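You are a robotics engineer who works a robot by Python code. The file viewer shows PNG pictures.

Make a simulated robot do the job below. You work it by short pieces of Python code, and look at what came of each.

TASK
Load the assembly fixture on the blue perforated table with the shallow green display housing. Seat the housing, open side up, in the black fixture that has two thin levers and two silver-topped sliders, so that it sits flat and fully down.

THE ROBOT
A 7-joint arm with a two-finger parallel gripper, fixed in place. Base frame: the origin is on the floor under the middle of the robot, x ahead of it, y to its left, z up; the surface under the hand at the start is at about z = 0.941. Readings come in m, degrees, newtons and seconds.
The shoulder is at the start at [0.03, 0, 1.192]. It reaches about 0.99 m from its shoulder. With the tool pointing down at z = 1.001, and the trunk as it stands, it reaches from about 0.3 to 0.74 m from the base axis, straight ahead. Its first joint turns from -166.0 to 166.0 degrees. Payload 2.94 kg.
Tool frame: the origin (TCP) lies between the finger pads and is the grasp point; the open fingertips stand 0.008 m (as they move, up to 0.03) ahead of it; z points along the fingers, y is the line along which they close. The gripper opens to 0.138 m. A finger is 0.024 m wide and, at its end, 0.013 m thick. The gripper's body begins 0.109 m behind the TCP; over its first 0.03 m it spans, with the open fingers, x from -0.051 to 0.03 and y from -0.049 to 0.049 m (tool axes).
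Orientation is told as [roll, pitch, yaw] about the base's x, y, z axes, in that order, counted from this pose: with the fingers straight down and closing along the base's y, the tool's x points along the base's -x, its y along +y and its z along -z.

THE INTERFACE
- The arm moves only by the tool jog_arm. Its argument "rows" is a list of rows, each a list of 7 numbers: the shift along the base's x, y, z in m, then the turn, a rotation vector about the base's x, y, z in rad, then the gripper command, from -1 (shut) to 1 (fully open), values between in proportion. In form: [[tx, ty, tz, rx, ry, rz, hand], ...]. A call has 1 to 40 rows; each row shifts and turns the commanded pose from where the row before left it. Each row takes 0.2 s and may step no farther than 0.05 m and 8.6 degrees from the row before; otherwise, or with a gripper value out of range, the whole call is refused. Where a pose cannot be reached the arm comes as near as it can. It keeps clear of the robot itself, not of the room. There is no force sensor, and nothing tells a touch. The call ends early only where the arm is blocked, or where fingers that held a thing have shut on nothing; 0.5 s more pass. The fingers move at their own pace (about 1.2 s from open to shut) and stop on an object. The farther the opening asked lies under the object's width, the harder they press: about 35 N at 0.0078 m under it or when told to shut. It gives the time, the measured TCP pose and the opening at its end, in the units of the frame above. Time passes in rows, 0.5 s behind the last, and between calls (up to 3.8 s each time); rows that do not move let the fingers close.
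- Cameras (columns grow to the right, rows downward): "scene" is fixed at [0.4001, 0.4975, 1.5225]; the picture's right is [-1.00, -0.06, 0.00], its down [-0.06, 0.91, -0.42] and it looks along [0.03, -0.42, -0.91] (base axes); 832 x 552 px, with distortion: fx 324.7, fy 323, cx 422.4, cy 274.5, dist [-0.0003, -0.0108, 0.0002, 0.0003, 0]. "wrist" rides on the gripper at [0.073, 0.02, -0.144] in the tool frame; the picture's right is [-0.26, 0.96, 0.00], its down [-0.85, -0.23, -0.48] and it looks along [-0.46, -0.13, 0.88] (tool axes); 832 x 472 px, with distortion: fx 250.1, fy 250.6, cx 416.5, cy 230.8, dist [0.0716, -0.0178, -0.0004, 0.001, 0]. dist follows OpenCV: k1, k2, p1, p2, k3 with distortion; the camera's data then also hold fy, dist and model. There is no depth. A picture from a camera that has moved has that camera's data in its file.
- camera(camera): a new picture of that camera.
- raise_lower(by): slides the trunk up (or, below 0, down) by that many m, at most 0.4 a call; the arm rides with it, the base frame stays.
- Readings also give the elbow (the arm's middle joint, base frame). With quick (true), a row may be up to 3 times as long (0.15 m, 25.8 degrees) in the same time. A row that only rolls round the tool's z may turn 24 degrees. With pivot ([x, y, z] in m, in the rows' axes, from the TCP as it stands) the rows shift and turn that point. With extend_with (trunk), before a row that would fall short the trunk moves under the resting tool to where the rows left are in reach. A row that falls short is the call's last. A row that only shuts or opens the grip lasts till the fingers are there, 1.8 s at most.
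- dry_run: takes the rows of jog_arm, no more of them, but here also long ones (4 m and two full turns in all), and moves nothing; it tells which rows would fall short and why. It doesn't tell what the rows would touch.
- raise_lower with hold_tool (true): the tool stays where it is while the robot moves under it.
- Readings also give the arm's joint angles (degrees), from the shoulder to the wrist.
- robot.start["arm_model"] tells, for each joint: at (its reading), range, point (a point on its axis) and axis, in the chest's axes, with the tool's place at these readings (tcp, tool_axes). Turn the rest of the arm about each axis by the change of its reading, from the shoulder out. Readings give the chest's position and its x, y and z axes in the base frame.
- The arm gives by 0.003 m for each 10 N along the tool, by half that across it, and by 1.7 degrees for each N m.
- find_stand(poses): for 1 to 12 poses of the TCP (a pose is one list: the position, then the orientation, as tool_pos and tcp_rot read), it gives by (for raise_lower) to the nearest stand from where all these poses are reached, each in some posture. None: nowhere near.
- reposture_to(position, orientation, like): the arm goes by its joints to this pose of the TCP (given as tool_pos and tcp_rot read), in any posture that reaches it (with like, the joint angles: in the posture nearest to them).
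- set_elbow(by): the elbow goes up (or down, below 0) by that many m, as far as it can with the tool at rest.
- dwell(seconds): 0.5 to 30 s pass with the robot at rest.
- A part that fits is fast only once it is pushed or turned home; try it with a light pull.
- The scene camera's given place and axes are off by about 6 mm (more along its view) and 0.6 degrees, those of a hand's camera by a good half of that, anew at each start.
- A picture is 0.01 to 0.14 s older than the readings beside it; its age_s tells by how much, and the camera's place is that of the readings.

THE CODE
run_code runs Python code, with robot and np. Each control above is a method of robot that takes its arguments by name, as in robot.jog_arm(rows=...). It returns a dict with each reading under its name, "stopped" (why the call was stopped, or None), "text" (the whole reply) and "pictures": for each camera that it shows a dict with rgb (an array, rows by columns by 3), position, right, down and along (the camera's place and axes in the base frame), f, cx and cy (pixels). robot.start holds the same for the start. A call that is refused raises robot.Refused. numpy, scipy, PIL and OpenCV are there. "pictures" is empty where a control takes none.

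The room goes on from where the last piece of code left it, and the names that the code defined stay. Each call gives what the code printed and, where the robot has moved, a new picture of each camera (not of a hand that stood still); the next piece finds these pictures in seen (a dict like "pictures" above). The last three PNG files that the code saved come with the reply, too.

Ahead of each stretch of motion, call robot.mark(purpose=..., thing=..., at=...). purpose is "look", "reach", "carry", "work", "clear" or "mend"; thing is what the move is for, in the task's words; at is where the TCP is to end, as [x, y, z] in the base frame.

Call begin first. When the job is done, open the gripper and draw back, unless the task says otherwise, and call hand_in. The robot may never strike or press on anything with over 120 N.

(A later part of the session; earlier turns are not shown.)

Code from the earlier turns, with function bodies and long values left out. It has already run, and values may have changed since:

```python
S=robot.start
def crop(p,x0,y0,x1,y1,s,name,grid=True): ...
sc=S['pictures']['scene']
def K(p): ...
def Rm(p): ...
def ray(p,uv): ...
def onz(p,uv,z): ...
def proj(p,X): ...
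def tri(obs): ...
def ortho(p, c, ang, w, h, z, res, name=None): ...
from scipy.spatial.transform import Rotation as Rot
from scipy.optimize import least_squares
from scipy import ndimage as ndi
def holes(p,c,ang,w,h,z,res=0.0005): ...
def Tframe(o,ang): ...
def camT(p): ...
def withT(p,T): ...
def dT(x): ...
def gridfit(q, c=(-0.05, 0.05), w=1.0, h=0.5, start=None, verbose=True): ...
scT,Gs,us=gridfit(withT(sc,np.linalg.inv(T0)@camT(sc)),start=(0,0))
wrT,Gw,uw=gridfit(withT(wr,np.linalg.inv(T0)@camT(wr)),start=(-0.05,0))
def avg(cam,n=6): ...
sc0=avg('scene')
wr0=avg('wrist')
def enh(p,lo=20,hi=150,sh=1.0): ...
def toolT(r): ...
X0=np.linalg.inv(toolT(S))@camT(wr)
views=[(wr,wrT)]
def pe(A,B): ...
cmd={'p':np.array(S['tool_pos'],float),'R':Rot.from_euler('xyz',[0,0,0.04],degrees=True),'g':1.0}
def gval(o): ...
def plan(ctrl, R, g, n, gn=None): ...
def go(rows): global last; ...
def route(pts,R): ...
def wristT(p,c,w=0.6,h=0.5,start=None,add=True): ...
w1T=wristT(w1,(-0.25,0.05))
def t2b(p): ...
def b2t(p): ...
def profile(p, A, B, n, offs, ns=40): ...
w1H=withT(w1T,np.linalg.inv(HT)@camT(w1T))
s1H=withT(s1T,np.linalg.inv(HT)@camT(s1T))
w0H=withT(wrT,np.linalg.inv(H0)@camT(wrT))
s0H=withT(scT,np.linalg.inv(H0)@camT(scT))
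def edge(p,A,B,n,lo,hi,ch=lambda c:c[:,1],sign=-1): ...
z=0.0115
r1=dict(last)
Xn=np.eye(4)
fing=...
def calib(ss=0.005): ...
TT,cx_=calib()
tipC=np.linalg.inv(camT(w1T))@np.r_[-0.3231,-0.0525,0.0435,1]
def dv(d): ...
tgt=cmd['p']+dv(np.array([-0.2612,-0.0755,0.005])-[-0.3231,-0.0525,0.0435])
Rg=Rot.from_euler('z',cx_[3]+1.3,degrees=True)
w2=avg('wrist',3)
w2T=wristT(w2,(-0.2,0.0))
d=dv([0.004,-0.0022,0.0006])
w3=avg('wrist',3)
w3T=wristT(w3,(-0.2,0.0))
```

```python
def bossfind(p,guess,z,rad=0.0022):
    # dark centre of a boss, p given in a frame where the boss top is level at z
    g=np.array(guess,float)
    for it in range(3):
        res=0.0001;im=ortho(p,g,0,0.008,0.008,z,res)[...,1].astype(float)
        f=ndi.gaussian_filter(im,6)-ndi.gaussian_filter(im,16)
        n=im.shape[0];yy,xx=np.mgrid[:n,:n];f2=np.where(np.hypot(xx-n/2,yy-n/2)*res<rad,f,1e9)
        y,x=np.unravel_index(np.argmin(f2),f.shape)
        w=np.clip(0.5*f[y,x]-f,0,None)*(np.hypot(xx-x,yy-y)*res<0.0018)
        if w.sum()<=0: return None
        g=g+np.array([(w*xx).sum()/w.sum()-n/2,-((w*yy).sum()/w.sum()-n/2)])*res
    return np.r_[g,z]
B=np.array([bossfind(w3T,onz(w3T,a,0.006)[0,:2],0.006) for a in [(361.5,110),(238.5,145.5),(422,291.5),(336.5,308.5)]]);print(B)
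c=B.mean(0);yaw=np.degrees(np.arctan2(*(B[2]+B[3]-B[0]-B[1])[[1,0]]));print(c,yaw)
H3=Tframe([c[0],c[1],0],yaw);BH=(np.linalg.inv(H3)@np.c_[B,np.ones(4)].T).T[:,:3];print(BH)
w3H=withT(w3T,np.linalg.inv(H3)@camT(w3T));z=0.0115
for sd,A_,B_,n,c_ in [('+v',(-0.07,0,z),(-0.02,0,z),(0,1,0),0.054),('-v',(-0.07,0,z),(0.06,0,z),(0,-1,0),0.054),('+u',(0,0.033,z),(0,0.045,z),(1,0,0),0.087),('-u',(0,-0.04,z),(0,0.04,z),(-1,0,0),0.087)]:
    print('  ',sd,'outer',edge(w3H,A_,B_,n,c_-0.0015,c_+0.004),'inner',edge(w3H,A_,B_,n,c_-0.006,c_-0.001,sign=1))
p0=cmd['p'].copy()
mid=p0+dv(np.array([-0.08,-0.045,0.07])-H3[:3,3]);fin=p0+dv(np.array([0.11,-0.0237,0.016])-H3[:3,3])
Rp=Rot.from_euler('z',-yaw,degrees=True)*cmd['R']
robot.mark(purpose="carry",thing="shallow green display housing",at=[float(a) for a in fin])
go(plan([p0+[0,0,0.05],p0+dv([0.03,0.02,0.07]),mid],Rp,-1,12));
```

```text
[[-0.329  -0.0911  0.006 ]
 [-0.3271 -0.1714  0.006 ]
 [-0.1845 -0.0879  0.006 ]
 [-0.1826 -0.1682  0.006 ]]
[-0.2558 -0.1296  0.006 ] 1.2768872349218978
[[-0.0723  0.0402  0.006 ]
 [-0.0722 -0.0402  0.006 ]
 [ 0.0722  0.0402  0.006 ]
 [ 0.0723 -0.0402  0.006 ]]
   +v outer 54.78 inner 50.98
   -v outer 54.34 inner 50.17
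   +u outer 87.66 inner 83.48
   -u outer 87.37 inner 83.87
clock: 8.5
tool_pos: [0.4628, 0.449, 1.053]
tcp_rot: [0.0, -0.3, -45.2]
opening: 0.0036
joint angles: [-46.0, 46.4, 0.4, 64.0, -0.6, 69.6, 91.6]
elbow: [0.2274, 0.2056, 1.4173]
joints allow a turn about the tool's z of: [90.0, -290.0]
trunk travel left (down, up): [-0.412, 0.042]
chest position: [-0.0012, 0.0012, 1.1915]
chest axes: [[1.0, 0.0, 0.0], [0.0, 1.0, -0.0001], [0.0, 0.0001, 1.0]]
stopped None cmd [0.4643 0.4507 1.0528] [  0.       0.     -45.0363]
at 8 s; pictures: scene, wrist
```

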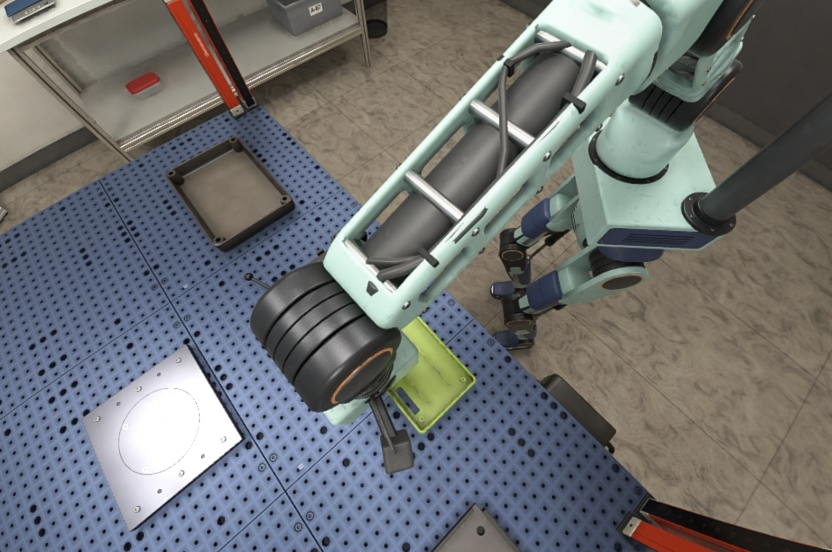

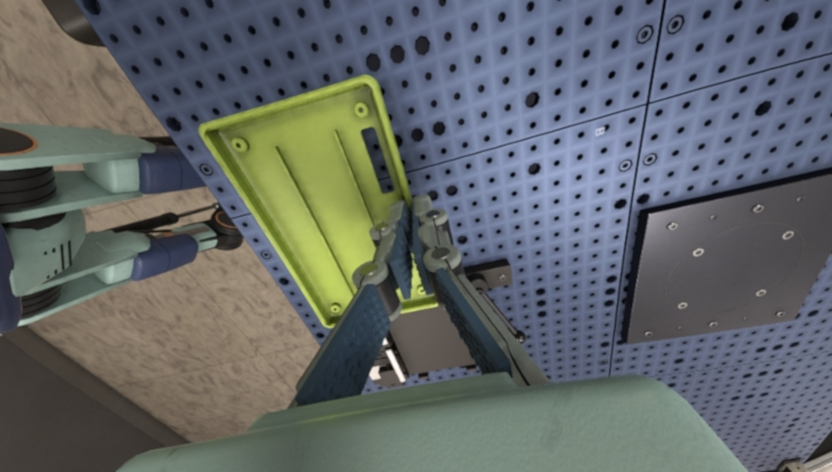

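```python
CH=camT(w3H)   # wrist camera in the housing's frame
def house(p,pT,use=(0,1,2,3)):
    global CH
    q=withT(p,CH);use=list(use)
    uv=np.array([proj(q,bossfind(q,b[:2],0.006))[0] for b in BH[use]])
    r=least_squares(lambda x:np.r_[(proj(withT(p,np.linalg.inv(dT(x))@CH),BH[use])-uv).ravel(),x[:3]/0.05,x[3:]/0.5],np.zeros(6),x_scale=0.001)
    CH=np.linalg.inv(dT(r.x))@CH
    s=pe(np.linalg.inv(camT(w3H)),np.linalg.inv(CH))
    H=camT(pT)@np.linalg.inv(CH)
    print('slip mm',s[:3]*1e3,'deg',np.degrees(s[3:]),'res',np.abs(r.fun[:2*len(use)]).max())
    print('housing mm',H[:3,3]*1e3,'rpy',Rot.from_matrix(H[:3,:3]).as_euler('xyz',degrees=True))
    return H
w4=avg('wrist',4);w4T=wristT(w4,(-0.05,0.05));H4=house(w4,w4T);print(w4T['position'])
TT,cx_=calib()
ortho(enh(w4T,0,170,0.7),(0.13,-0.02),0,0.24,0.24,0.03,0.00022,'a.png');
crop(enh(w4,0,170,0.7),355,300,475,400,10,'b.png')
```

```text
n 220 of 220 rms 0.1455809046875256
slip mm [-0.0332 -0.0258 -0.0562] deg [ 0.2761  0.0209 -0.0286] res 0.050216882564541265
housing mm [-80.029  -46.7658  70.9154] rpy [ 0.3142 -0.4989 -0.1896]
[-0.1534  0.0275  0.2425]
x [  0.5151   0.3881   0.9497 -45.0489   0.0021  -0.0031   0.0044  -0.003    0.0028  -0.0003   0.9988] 
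sd [0.0006 0.0006 0.0008 0.0984 0.0005 0.0006 0.0008 0.0007 0.001  0.0016 0.0015] cost 15.948156925365994
at 8 s; pictures: a.png, b.png
```

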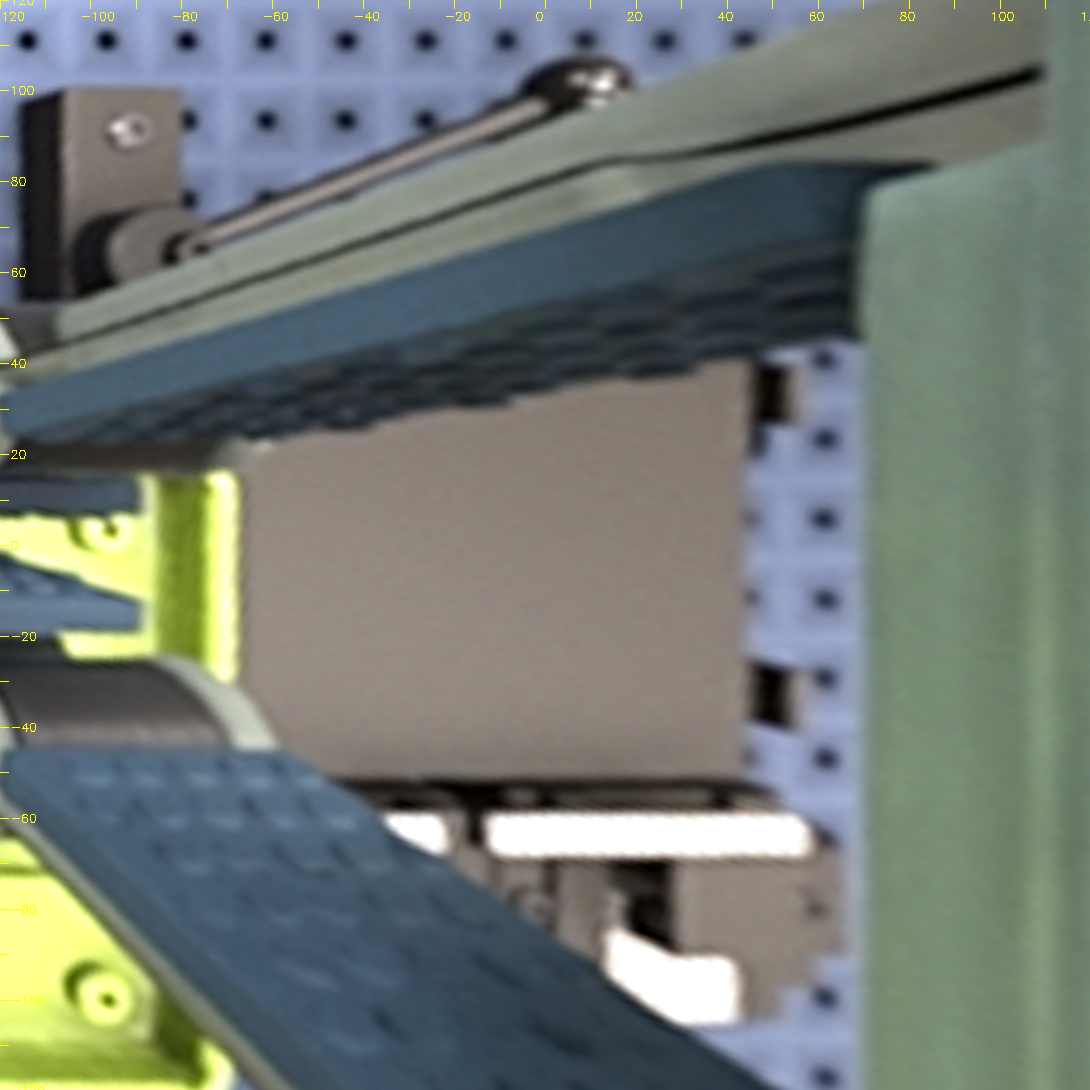

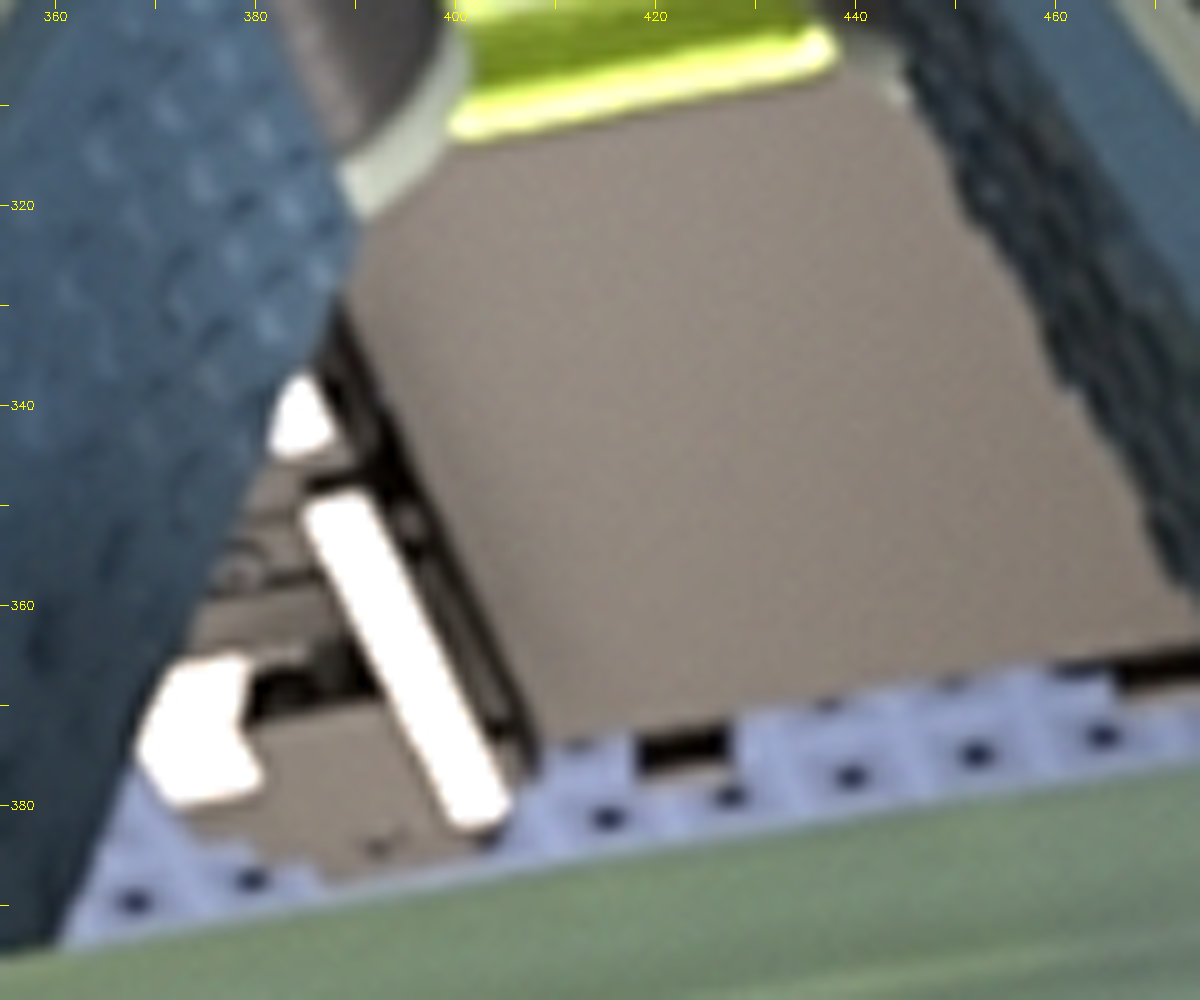

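```python
def lin(p):
    q=dict(p);q['rgbf']=(p.get('rgbf',p['rgb']).astype(np.float32)/255)**2.2*255;return q
scT['rgbf']=sc0['rgbf'];wrT['rgbf']=wr0['rgbf']
Bl=lambda c:c[:,2]
for nm,p in [('sc',lin(scT)),('w0',lin(wrT)),('w4',lin(w4T))]:
    z=0.016
    print(nm,'plate +v',[edge(p,(a,0,z),(b,0,z),(0,1,0),0.027,0.034,Bl,1) for a,b in[(0.07,0.11),(0.11,0.145),(0.185,0.192)]],
      '-v',[edge(p,(a,0,z),(b,0,z),(0,1,0),-0.081,-0.074,sign=1) for a,b in[(0.03,0.07),(0.10,0.14),(0.15,0.19)]],
      '-u',edge(p,(0,-0.04,z),(0,-0.005,z),(1,0,0),0.021,0.027,sign=1),'+u',edge(p,(0,-0.04,z),(0,-0.005,z),(1,0,0),0.193,0.2,Bl,1))
    z=0.031
    print('   white',[edge(p,(a,0,z),(b,0,z),(0,1,0),-0.082,-0.075) for a,b in[(0.045,0.1),(0.12,0.175)]],[edge(p,(a,0,z),(b,0,z),(0,1,0),-0.091,-0.083,sign=1) for a,b in[(0.045,0.1),(0.12,0.175)]])
    z=0.022
    print('   stop+u top inner',[edge(p,(0,a,z),(0,b,z),(1,0,0),0.196,0.202,lambda c:c[:,0],1) for a,b in[(-0.061,-0.053),(0.008,0.016)]],'stop-u top outer',[edge(p,(0,a,z),(0,b,z),(1,0,0),0.015,0.021,lambda c:c[:,0],1) for a,b in[(-0.061,-0.053),(0.008,0.016)]])
z=0.0115
for nm,p in [('w3',lin(w3H)),('s0',lin(s0H)),('w0',lin(w0H))]:
  print(nm,[(sd,edge(p,A_,B_,n,c_-0.0015,c_+0.004)) for sd,A_,B_,n,c_ in [('+v',(-0.07,0,z),(-0.02,0,z),(0,1,0),0.054),('-v',(-0.07,0,z),(0.06,0,z),(0,-1,0),0.054),('+u',(0,0.033,z),(0,0.045,z),(1,0,0),0.087),('-u',(0,-0.04,z),(0,0.04,z),(-1,0,0),0.087)]])
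ortho(enh(scT,0,160,0.5),(0.05,0.04),0,0.07,0.06,0.016,0.00008,'a.png');
ortho(enh(wrT,0,160,0.5),(0.05,0.04),0,0.07,0.06,0.016,0.00008,'b.png');
ortho(enh(scT,0,160,0.5),(0.175,0.03),0,0.08,0.07,0.016,0.00008,'c.png');
```

```text
sc plate +v [31.37, 31.28, 31.18] -v [-76.73, -76.89, -76.77] -u 24.66 +u 196.69
   white [-79.07, -79.13] [-85.95, -85.96]
   stop+u top inner [197.94, 197.6] stop-u top outer [18.15, 18.13]
w0 plate +v [31.84, 32.93, 31.55] -v [-77.79, -77.95, -77.92] -u 24.4 +u 199.23
   white [-78.61, -78.65] [-85.51, -85.57]
   stop+u top inner [197.4, 197.61] stop-u top outer [17.38, 17.8]
w4 plate +v [29.72, 28.95, 29.35] -v [-79.79, -77.18, -77.14] -u 25.06 +u 197.67
   white [-79.23, -79.76] [-83.75, -86.65]
   stop+u top inner [197.42, 197.34] stop-u top outer [19.62, 21.0]
w3 [('+v', 54.43), ('-v', 54.08), ('+u', 87.51), ('-u', 86.94)]
s0 [('+v', 53.87), ('-v', 53.7), ('+u', 86.75), ('-u', 86.85)]
w0 [('+v', 54.34), ('-v', 53.46), ('+u', 87.23), ('-u', 86.8)]
at 8 s; pictures: a.png, b.png, c.png
```

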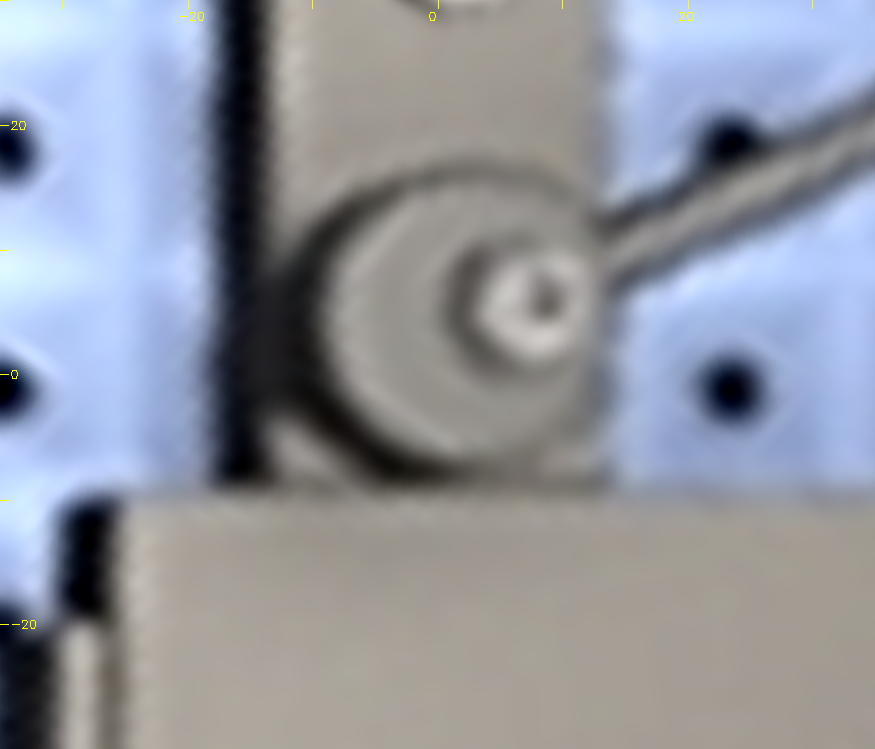

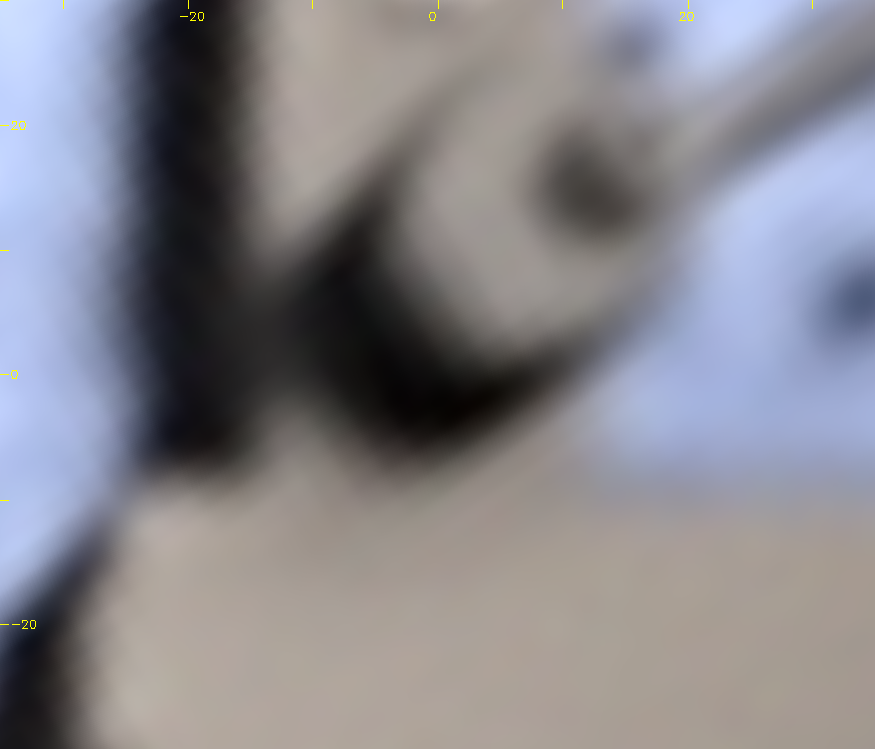

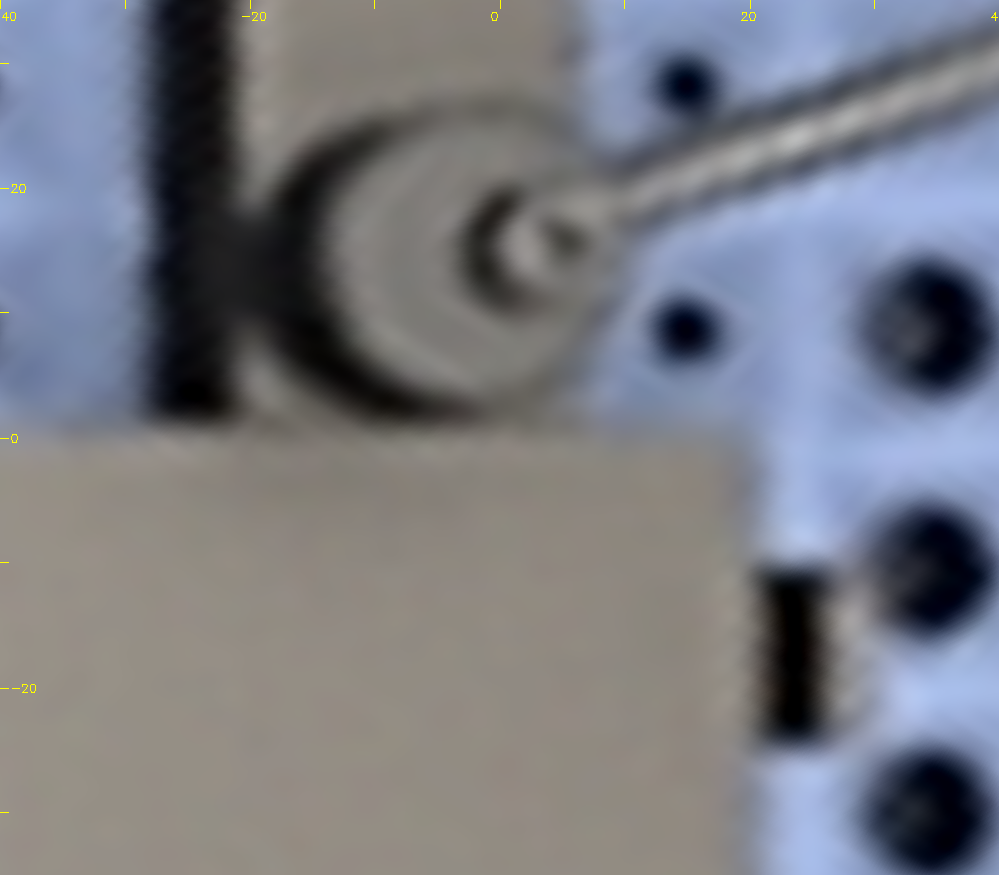

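```python
N=np.array([0.1100,-0.0234,0.0165])
tgt=p0+dv(np.array([N[0],N[1],0.043])-H3[:3,3])
robot.mark(purpose="carry",thing="shallow green display housing",at=[float(a) for a in fin])
up=tgt.copy();up[2]=cmd['p'][2]
go(plan([(cmd['p']+2*up)/3,up,tgt+[0,0,0.018],tgt],cmd['R'],-1,12));
w5=avg('wrist',4);w5T=wristT(w5,(0.08,0.05),start=(-0.02,0.04));H5=house(w5,w5T);print(w5T['position'])
ortho(enh(w5T,0,220,0.5),(0.11,-0.02),0,0.26,0.24,0.03,0.00022,'a.png');
ortho(enh(w5T,0,200,0.5),(0.05,0.035),0,0.09,0.07,0.03,0.00008,'b.png');
```

```text
clock: 11.1
tool_pos: [0.6118, 0.3317, 1.0254]
tcp_rot: [0.0, -0.2, -45.2]
opening: 0.0036
joint angles: [-30.0, 57.8, -0.6, 46.9, 0.3, 75.2, 74.7]
elbow: [0.3087, 0.1589, 1.3528]
joints allow a turn about the tool's z of: [110.0, -260.0]
trunk travel left (down, up): [-0.412, 0.042]
chest position: [-0.0012, 0.0011, 1.1915]
chest axes: [[1.0, 0.0, 0.0], [0.0, 1.0, 0.0001], [0.0, -0.0001, 1.0]]
stopped None cmd [0.613  0.3319 1.0256] [  0.       0.     -45.0363]
n 196 of 197 rms 0.12586509946931526
slip mm [-0.0437 -0.032  -0.1083] deg [ 0.5112  0.0765 -0.0333] res 0.10555991246246776
housing mm [108.6056 -24.5187  43.6291] rpy [ 0.6275 -0.3229 -0.1649]
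[0.0356 0.0495 0.2156]
at 11 s; pictures: scene, wrist, a.png, b.png
```

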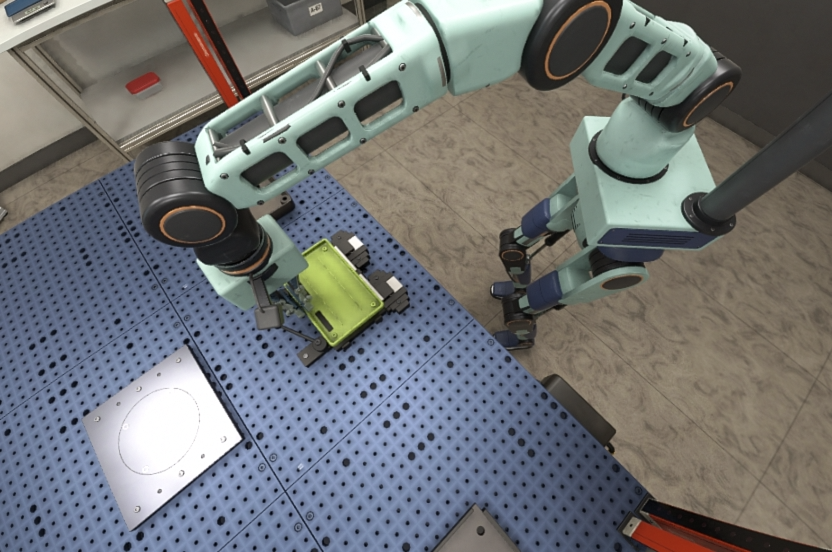

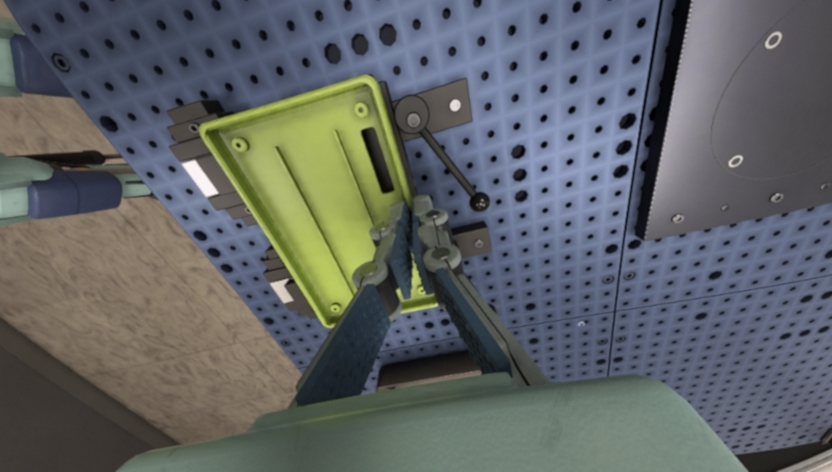

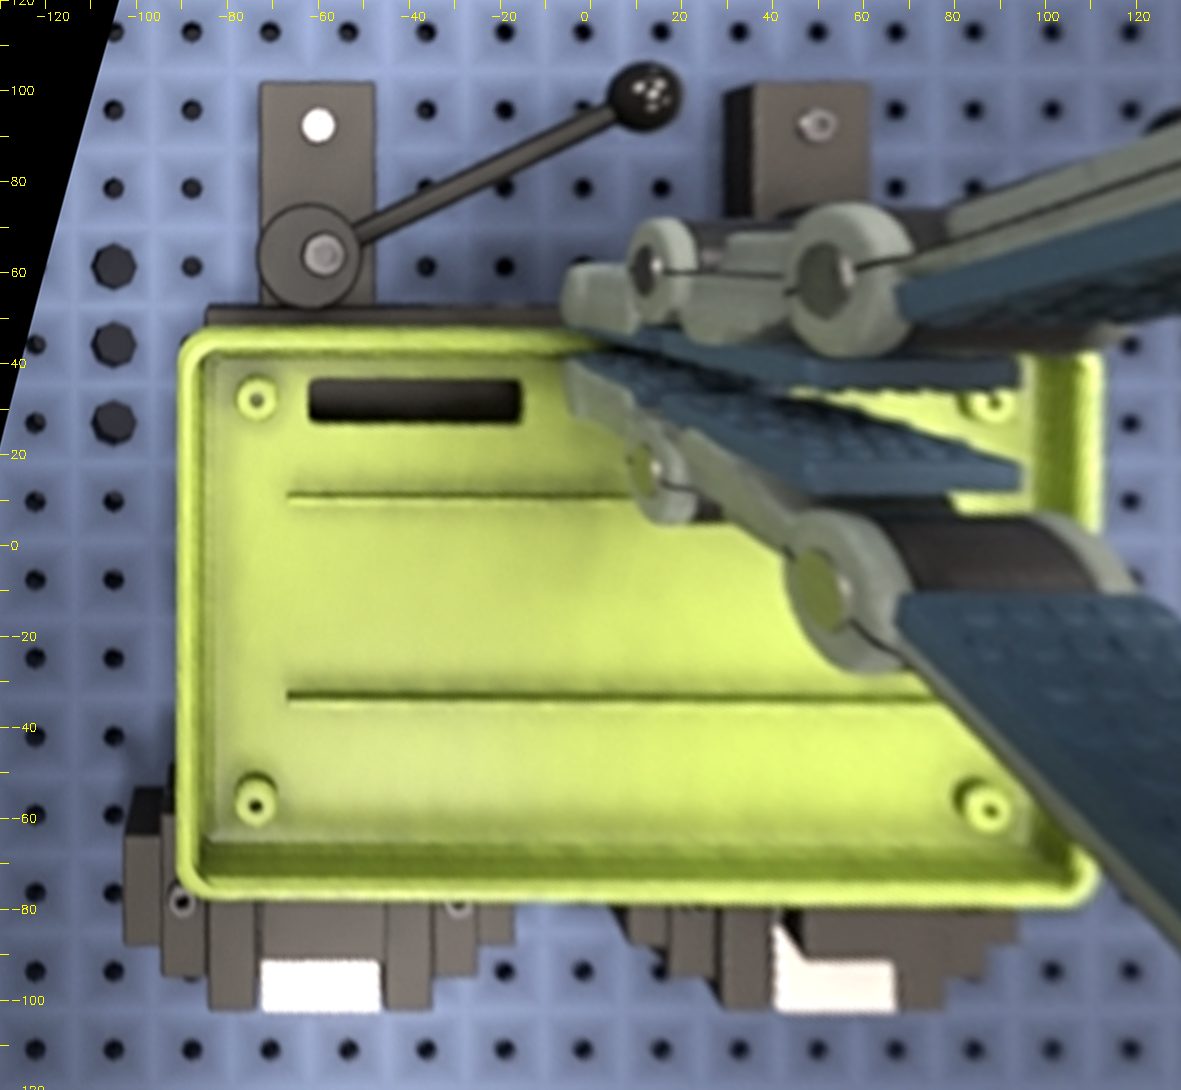

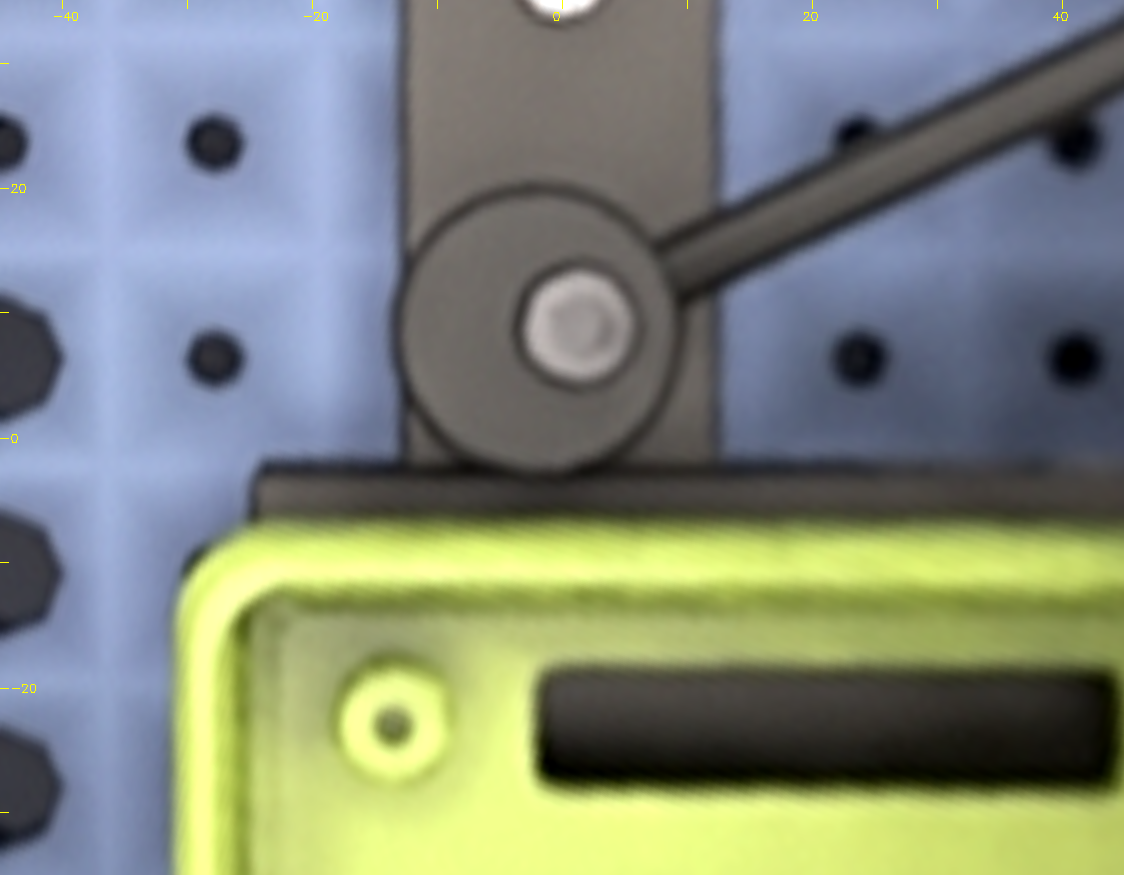

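```python
N=np.array([0.1100,-0.0232,0.0165])
def moveH(H,pos,rpy=(0,0,0),n=3,early=True,rot=True):
    G=np.eye(4);G[:3,:3]=Rot.from_euler('xyz',rpy,degrees=True).as_matrix() if rot else H[:3,:3];G[:3,3]=pos
    D=TT@G@np.linalg.inv(H)@np.linalg.inv(TT)
    tp=np.array(last['tool_pos']);d=(D@np.r_[tp,1])[:3]-tp
    t=cmd['p']+d;print('move',d*1e3)
    ctrl=[np.r_[t[:2],cmd['p'][2]+0.4*d[2]],t] if early else [t]
    return go(plan(ctrl,Rot.from_matrix(D[:3,:3])*cmd['R'],-1,n))
def look():
    w=avg('wrist',3);wT=wristT(w,(0.08,0.05),start=(-0.02,0.04),add=False);H=house(w,wT);return w,wT,H
robot.mark(purpose="carry",thing="shallow green display housing",at=[float(a) for a in fin])
moveH(H5,[N[0],N[1],0.034],(-0.1,0,0),4)
w6,w6T,H6=look()
s=avg('scene',2);sT=withT(s,camT(scT))
ortho(enh(w6T,0,220,0.5),(0.11,-0.02),0,0.26,0.2,0.03,0.00022,'a.png');
ortho(enh(sT,0,220,0.5),(0.11,-0.02),0,0.26,0.2,0.03,0.00022,'b.png');
sH=withT(s,np.linalg.inv(H6)@camT(scT));print([(bossfind(sH,b[:2],0.006)-b)*1e3 for b in BH[[0,1,3]]])
```

```text
move [  2.2218   0.2087 -10.3035]
clock: 12.3
tool_pos: [0.6141, 0.3315, 1.0142]
tcp_rot: [-0.6, 0.6, -45.0]
opening: 0.0036
joint angles: [-29.6, 59.8, -0.3, 44.9, 0.7, 76.1, 74.3]
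elbow: [0.3168, 0.1635, 1.3423]
joints allow a turn about the tool's z of: [110.0, -260.0]
trunk travel left (down, up): [-0.412, 0.042]
chest position: [-0.0011, 0.0011, 1.1915]
chest axes: [[1.0, 0.0, -0.0001], [0.0, 1.0, 0.0001], [0.0001, -0.0001, 1.0]]
stopped None cmd [0.6152 0.3321 1.0153] [ -0.7265   0.3251 -44.8755]
n 194 of 196 rms 0.12232298340011225
slip mm [-0.0294 -0.0505 -0.19  ] deg [ 0.567   0.0536 -0.018 ] res 0.07280910318857536
housing mm [109.9229 -23.9299  33.4037] rpy [-0.0037  0.409  -0.1554]
[array([0.5895, 0.142 , 0.    ]), array([0.156 , 0.6676, 0.    ]), array([0.0342, 0.0853, 0.    ])]
at 12 s; pictures: scene, wrist, a.png, b.png
```

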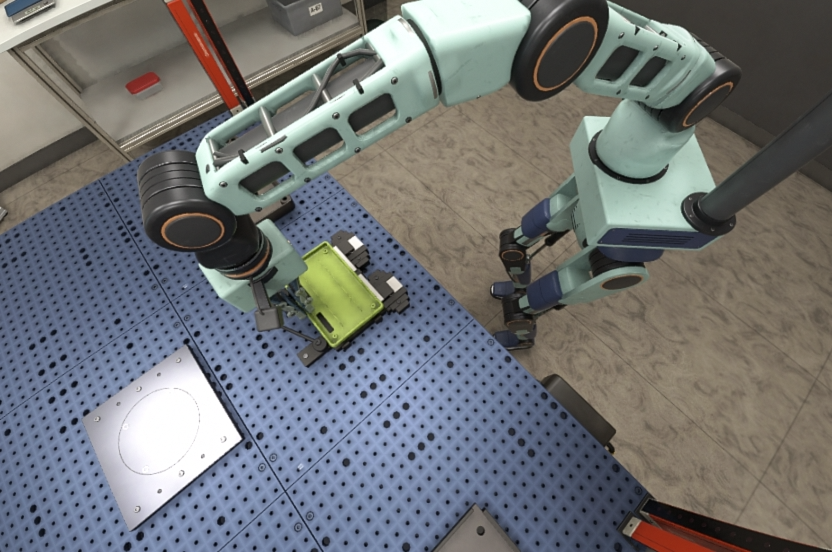

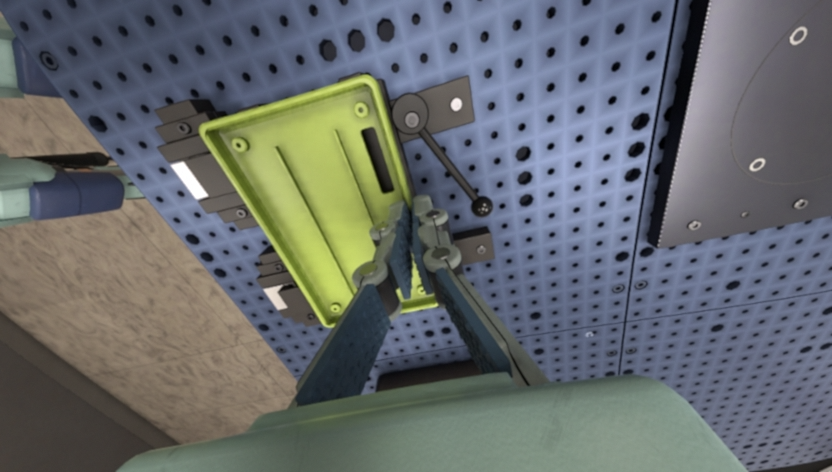

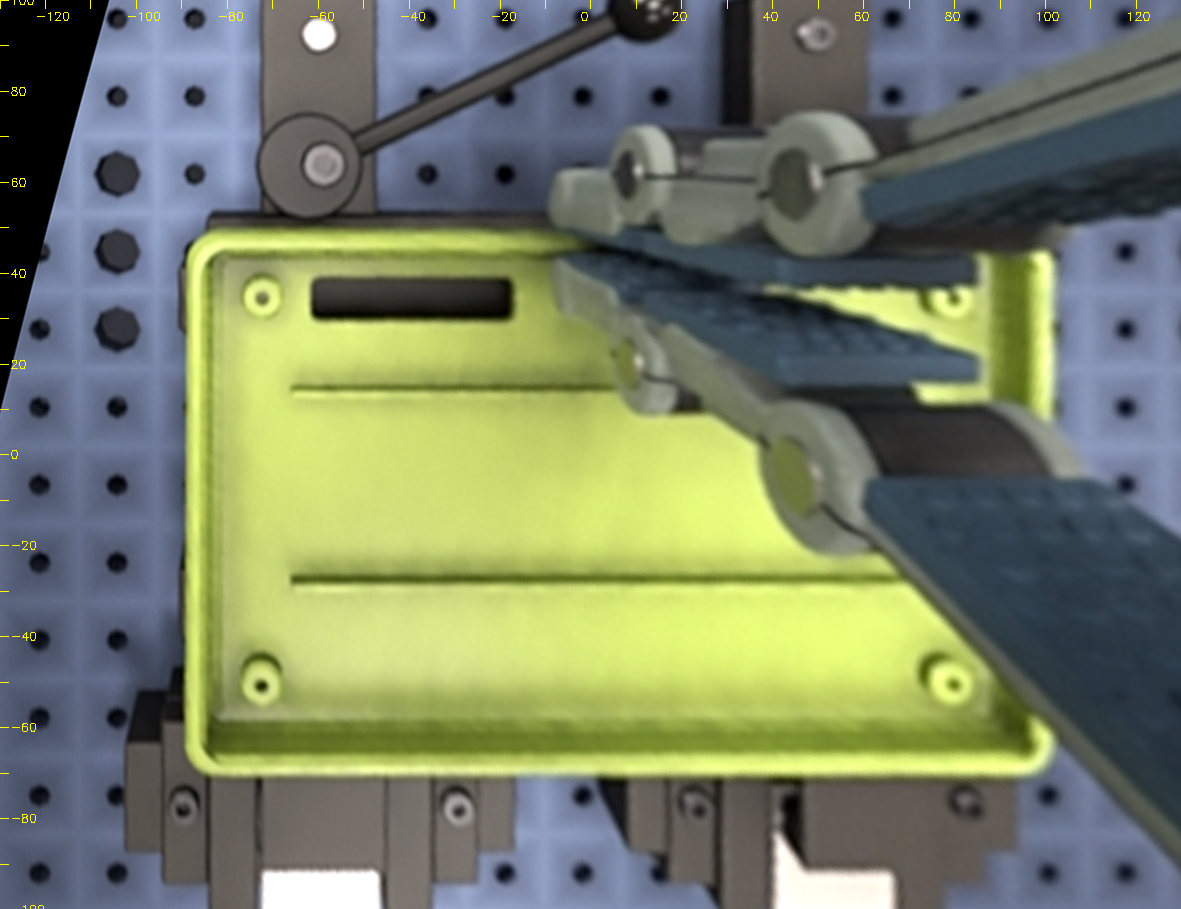

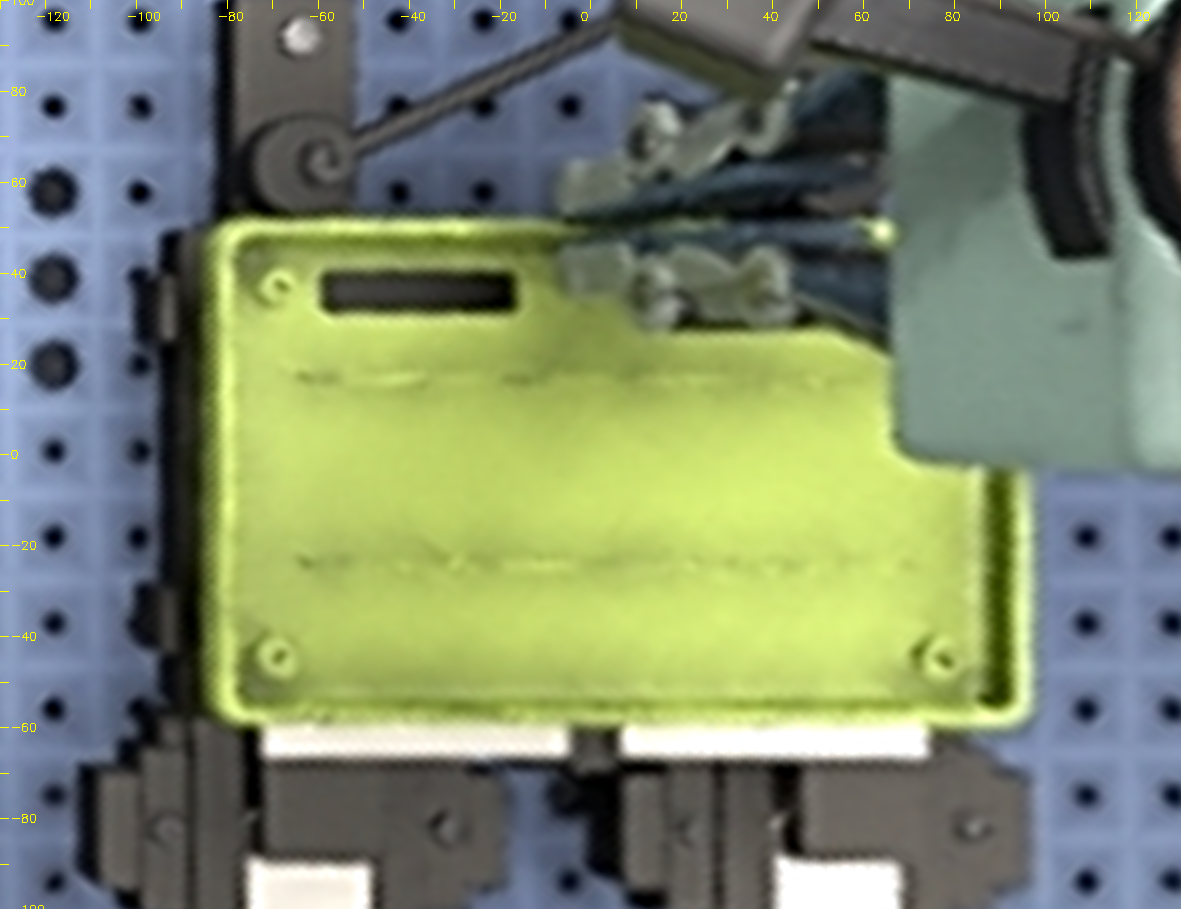

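```python
d=dv([0.0,0.0006,-0.0092]);rv=TT[:3,:3]@np.radians([0,-0.2,0.12])
rows=[[*map(float,np.r_[d[:2]*a,d[2]*b]),*map(float,rv*a),-1] for a,b in [(0.8,0.08),(0.2,0.22),(0,0.3),(0,0.27),(0,0.13)]]
go(rows)
w7,w7T,H7=look()
def views_(wT,H,z=0.028):
    s=avg('scene',2);sT=withT(s,camT(scT))
    ortho(enh(wT,0,220,0.5),(0.11,-0.02),0,0.26,0.2,z,0.00022,'a.png');
    ortho(enh(sT,0,220,0.5),(0.11,-0.02),0,0.26,0.2,z,0.00022,'b.png');
    sH=withT(s,np.linalg.inv(H)@camT(scT));print([(bossfind(sH,b[:2],0.006)-b)*1e3 for b in BH[[0,1,3]]])
views_(w7T,H7)
```

```text
clock: 13.5
tool_pos: [0.6151, 0.3337, 1.0111]
tcp_rot: [-0.7, -0.3, -44.6]
opening: 0.0036
joint angles: [-30.1, 60.3, -0.7, 44.8, 0.1, 75.5, 74.5]
elbow: [0.3144, 0.1666, 1.3389]
joints allow a turn about the tool's z of: [110.0, -260.0]
trunk travel left (down, up): [-0.412, 0.042]
chest position: [-0.0006, 0.0003, 1.1917]
chest axes: [[1.0, 0.0, 0.0009], [0.0, 1.0, 0.0002], [-0.0009, -0.0002, 1.0]]
stopped None cmd [0.6156 0.3325 1.0061] [ -0.7273   0.1251 -44.7555]
n 183 of 184 rms 0.13001105346060868
slip mm [-0.0452 -0.0091 -0.2921] deg [ 0.6604  0.0362 -0.0552] res 0.08729517441784651
housing mm [110.1135 -22.7607  28.3683] rpy [ 0.0593 -0.577   0.2702]
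[array([ 0.5157, -0.0734,  0.    ]), array([0.5227, 0.3888, 0.    ]), array([0.1637, 0.9487, 0.    ])]
at 14 s; pictures: scene, wrist, a.png, b.png
```

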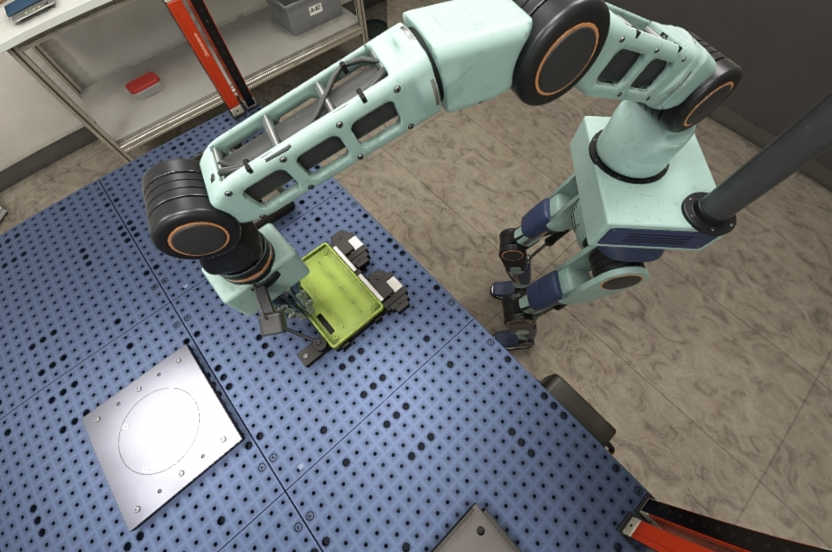

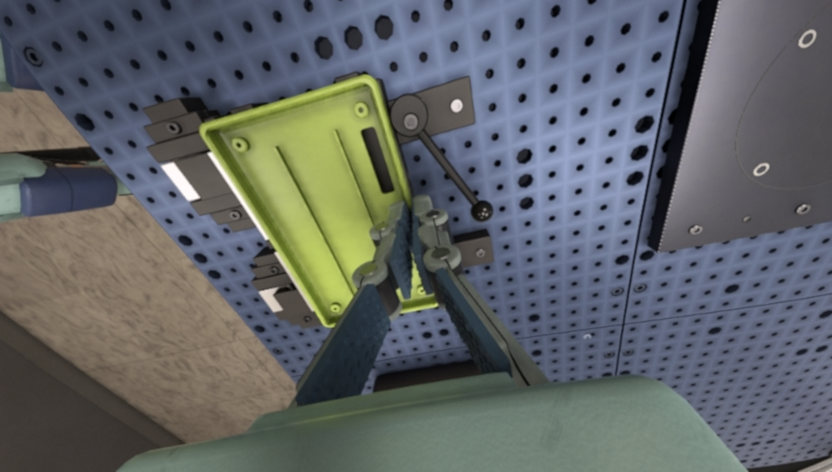

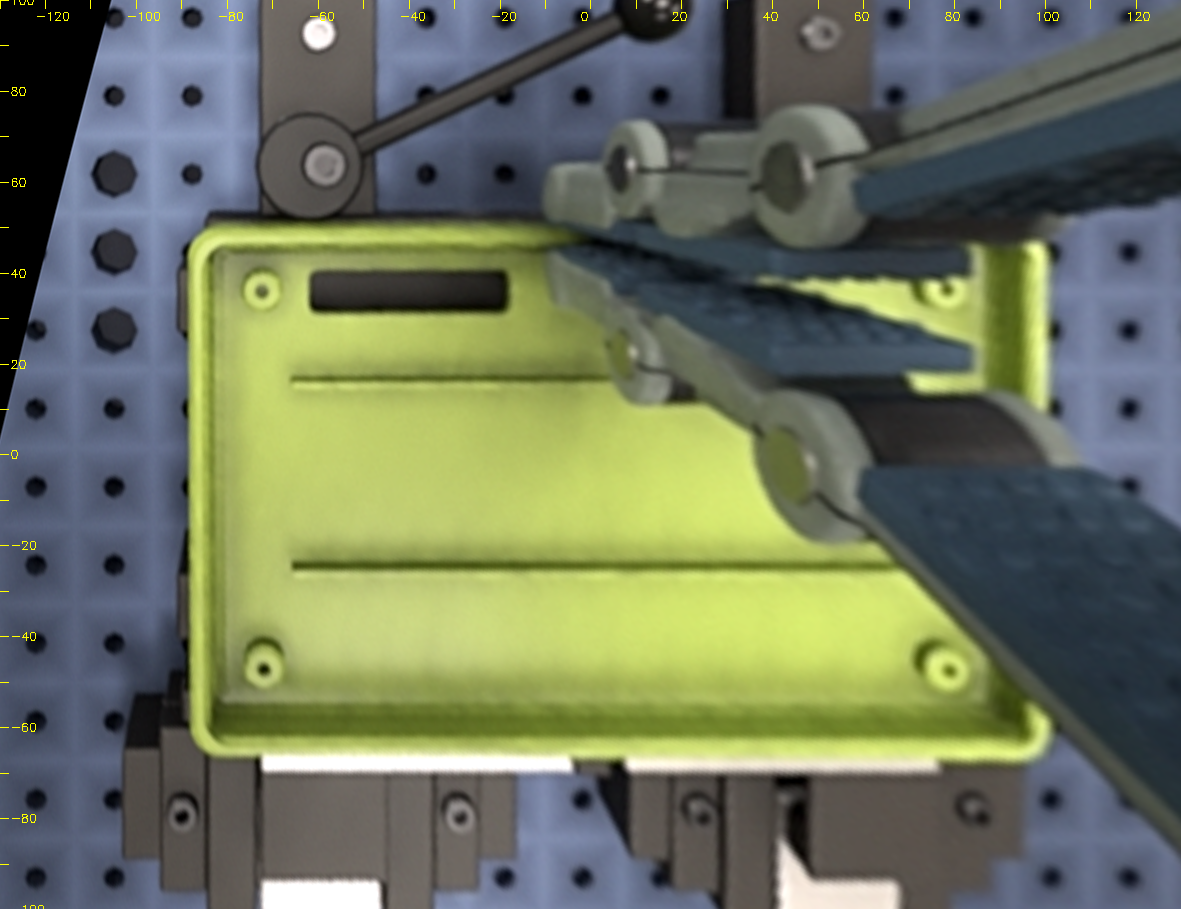

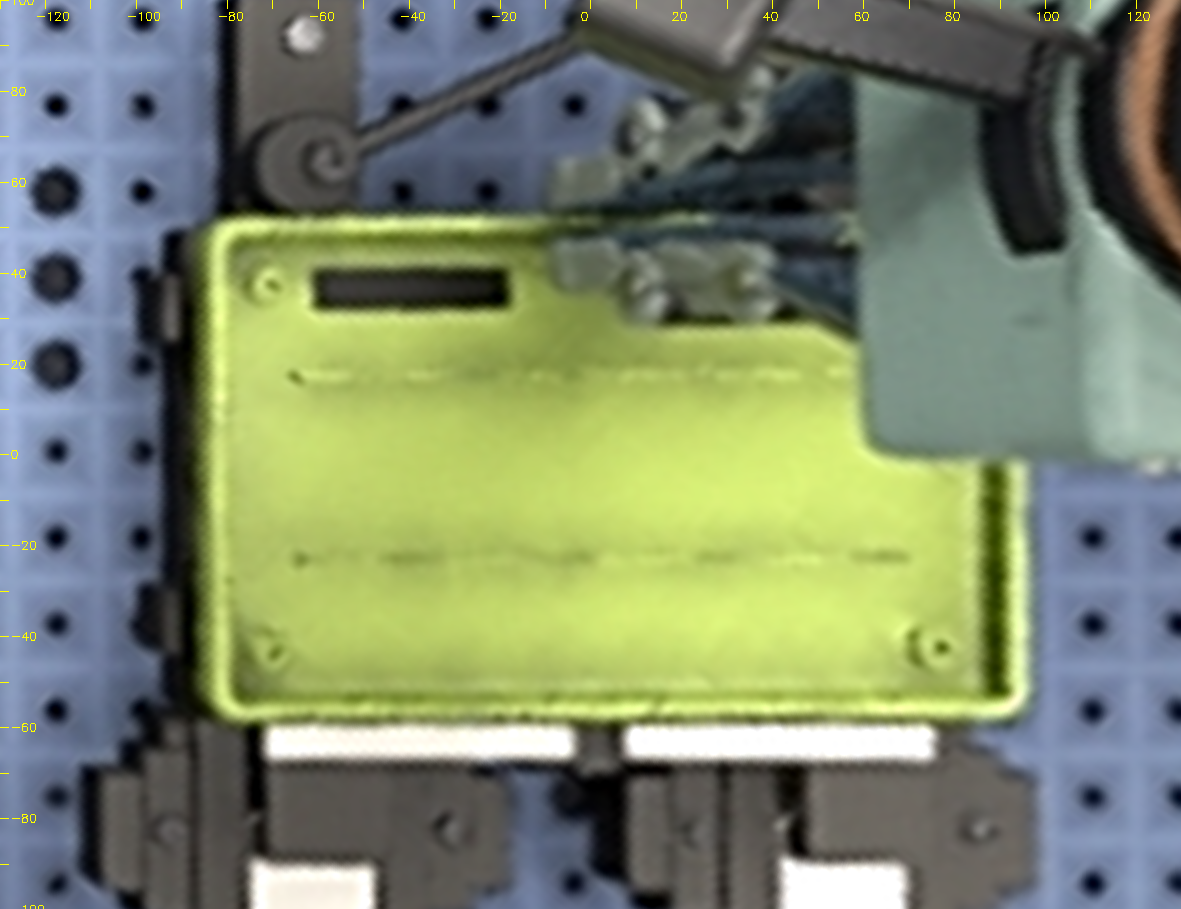

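```python
d=dv([0.0,-0.0008,0.0052]);rv=TT[:3,:3]@np.radians([0,0,-0.08])
robot.mark(purpose="mend",thing="shallow green display housing",at=[float(a) for a in cmd['p']+d])
rows=[[*map(float,np.r_[d[:2]*a,d[2]*b]),*map(float,rv*a),-1] for a,b in [(0.2,0.7),(0.8,0.3)]]
go(rows)
w8,w8T,H8=look();views_(w8T,H8)
```

```text
clock: 14.2
tool_pos: [0.6144, 0.3313, 1.0113]
tcp_rot: [-0.8, 0.2, -44.6]
opening: 0.0036
joint angles: [-29.8, 60.4, -0.5, 44.4, 0.4, 76.2, 74.1]
elbow: [0.315, 0.1646, 1.3377]
joints allow a turn about the tool's z of: [110.0, -260.0]
trunk travel left (down, up): [-0.412, 0.042]
chest position: [-0.0003, 0.0005, 1.191]
chest axes: [[1.0, 0.0, -0.0001], [0.0, 1.0, 0.0], [0.0001, 0.0, 1.0]]
stopped None cmd [0.6151 0.3319 1.0113] [ -0.7273   0.1251 -44.8355]
n 186 of 187 rms 0.14192323241058452
slip mm [-0.0674  0.0175 -0.2898] deg [ 0.6744  0.0295 -0.056 ] res 0.06444503134110846
housing mm [110.7846 -23.2441  29.4471] rpy [-0.1417 -0.0184  0.3118]
[array([ 0.338, -0.054,  0.   ]), array([0.5652, 0.2839, 0.    ]), array([0.6181, 0.453 , 0.    ])]
at 14 s; pictures: scene, wrist, a.png, b.png
```

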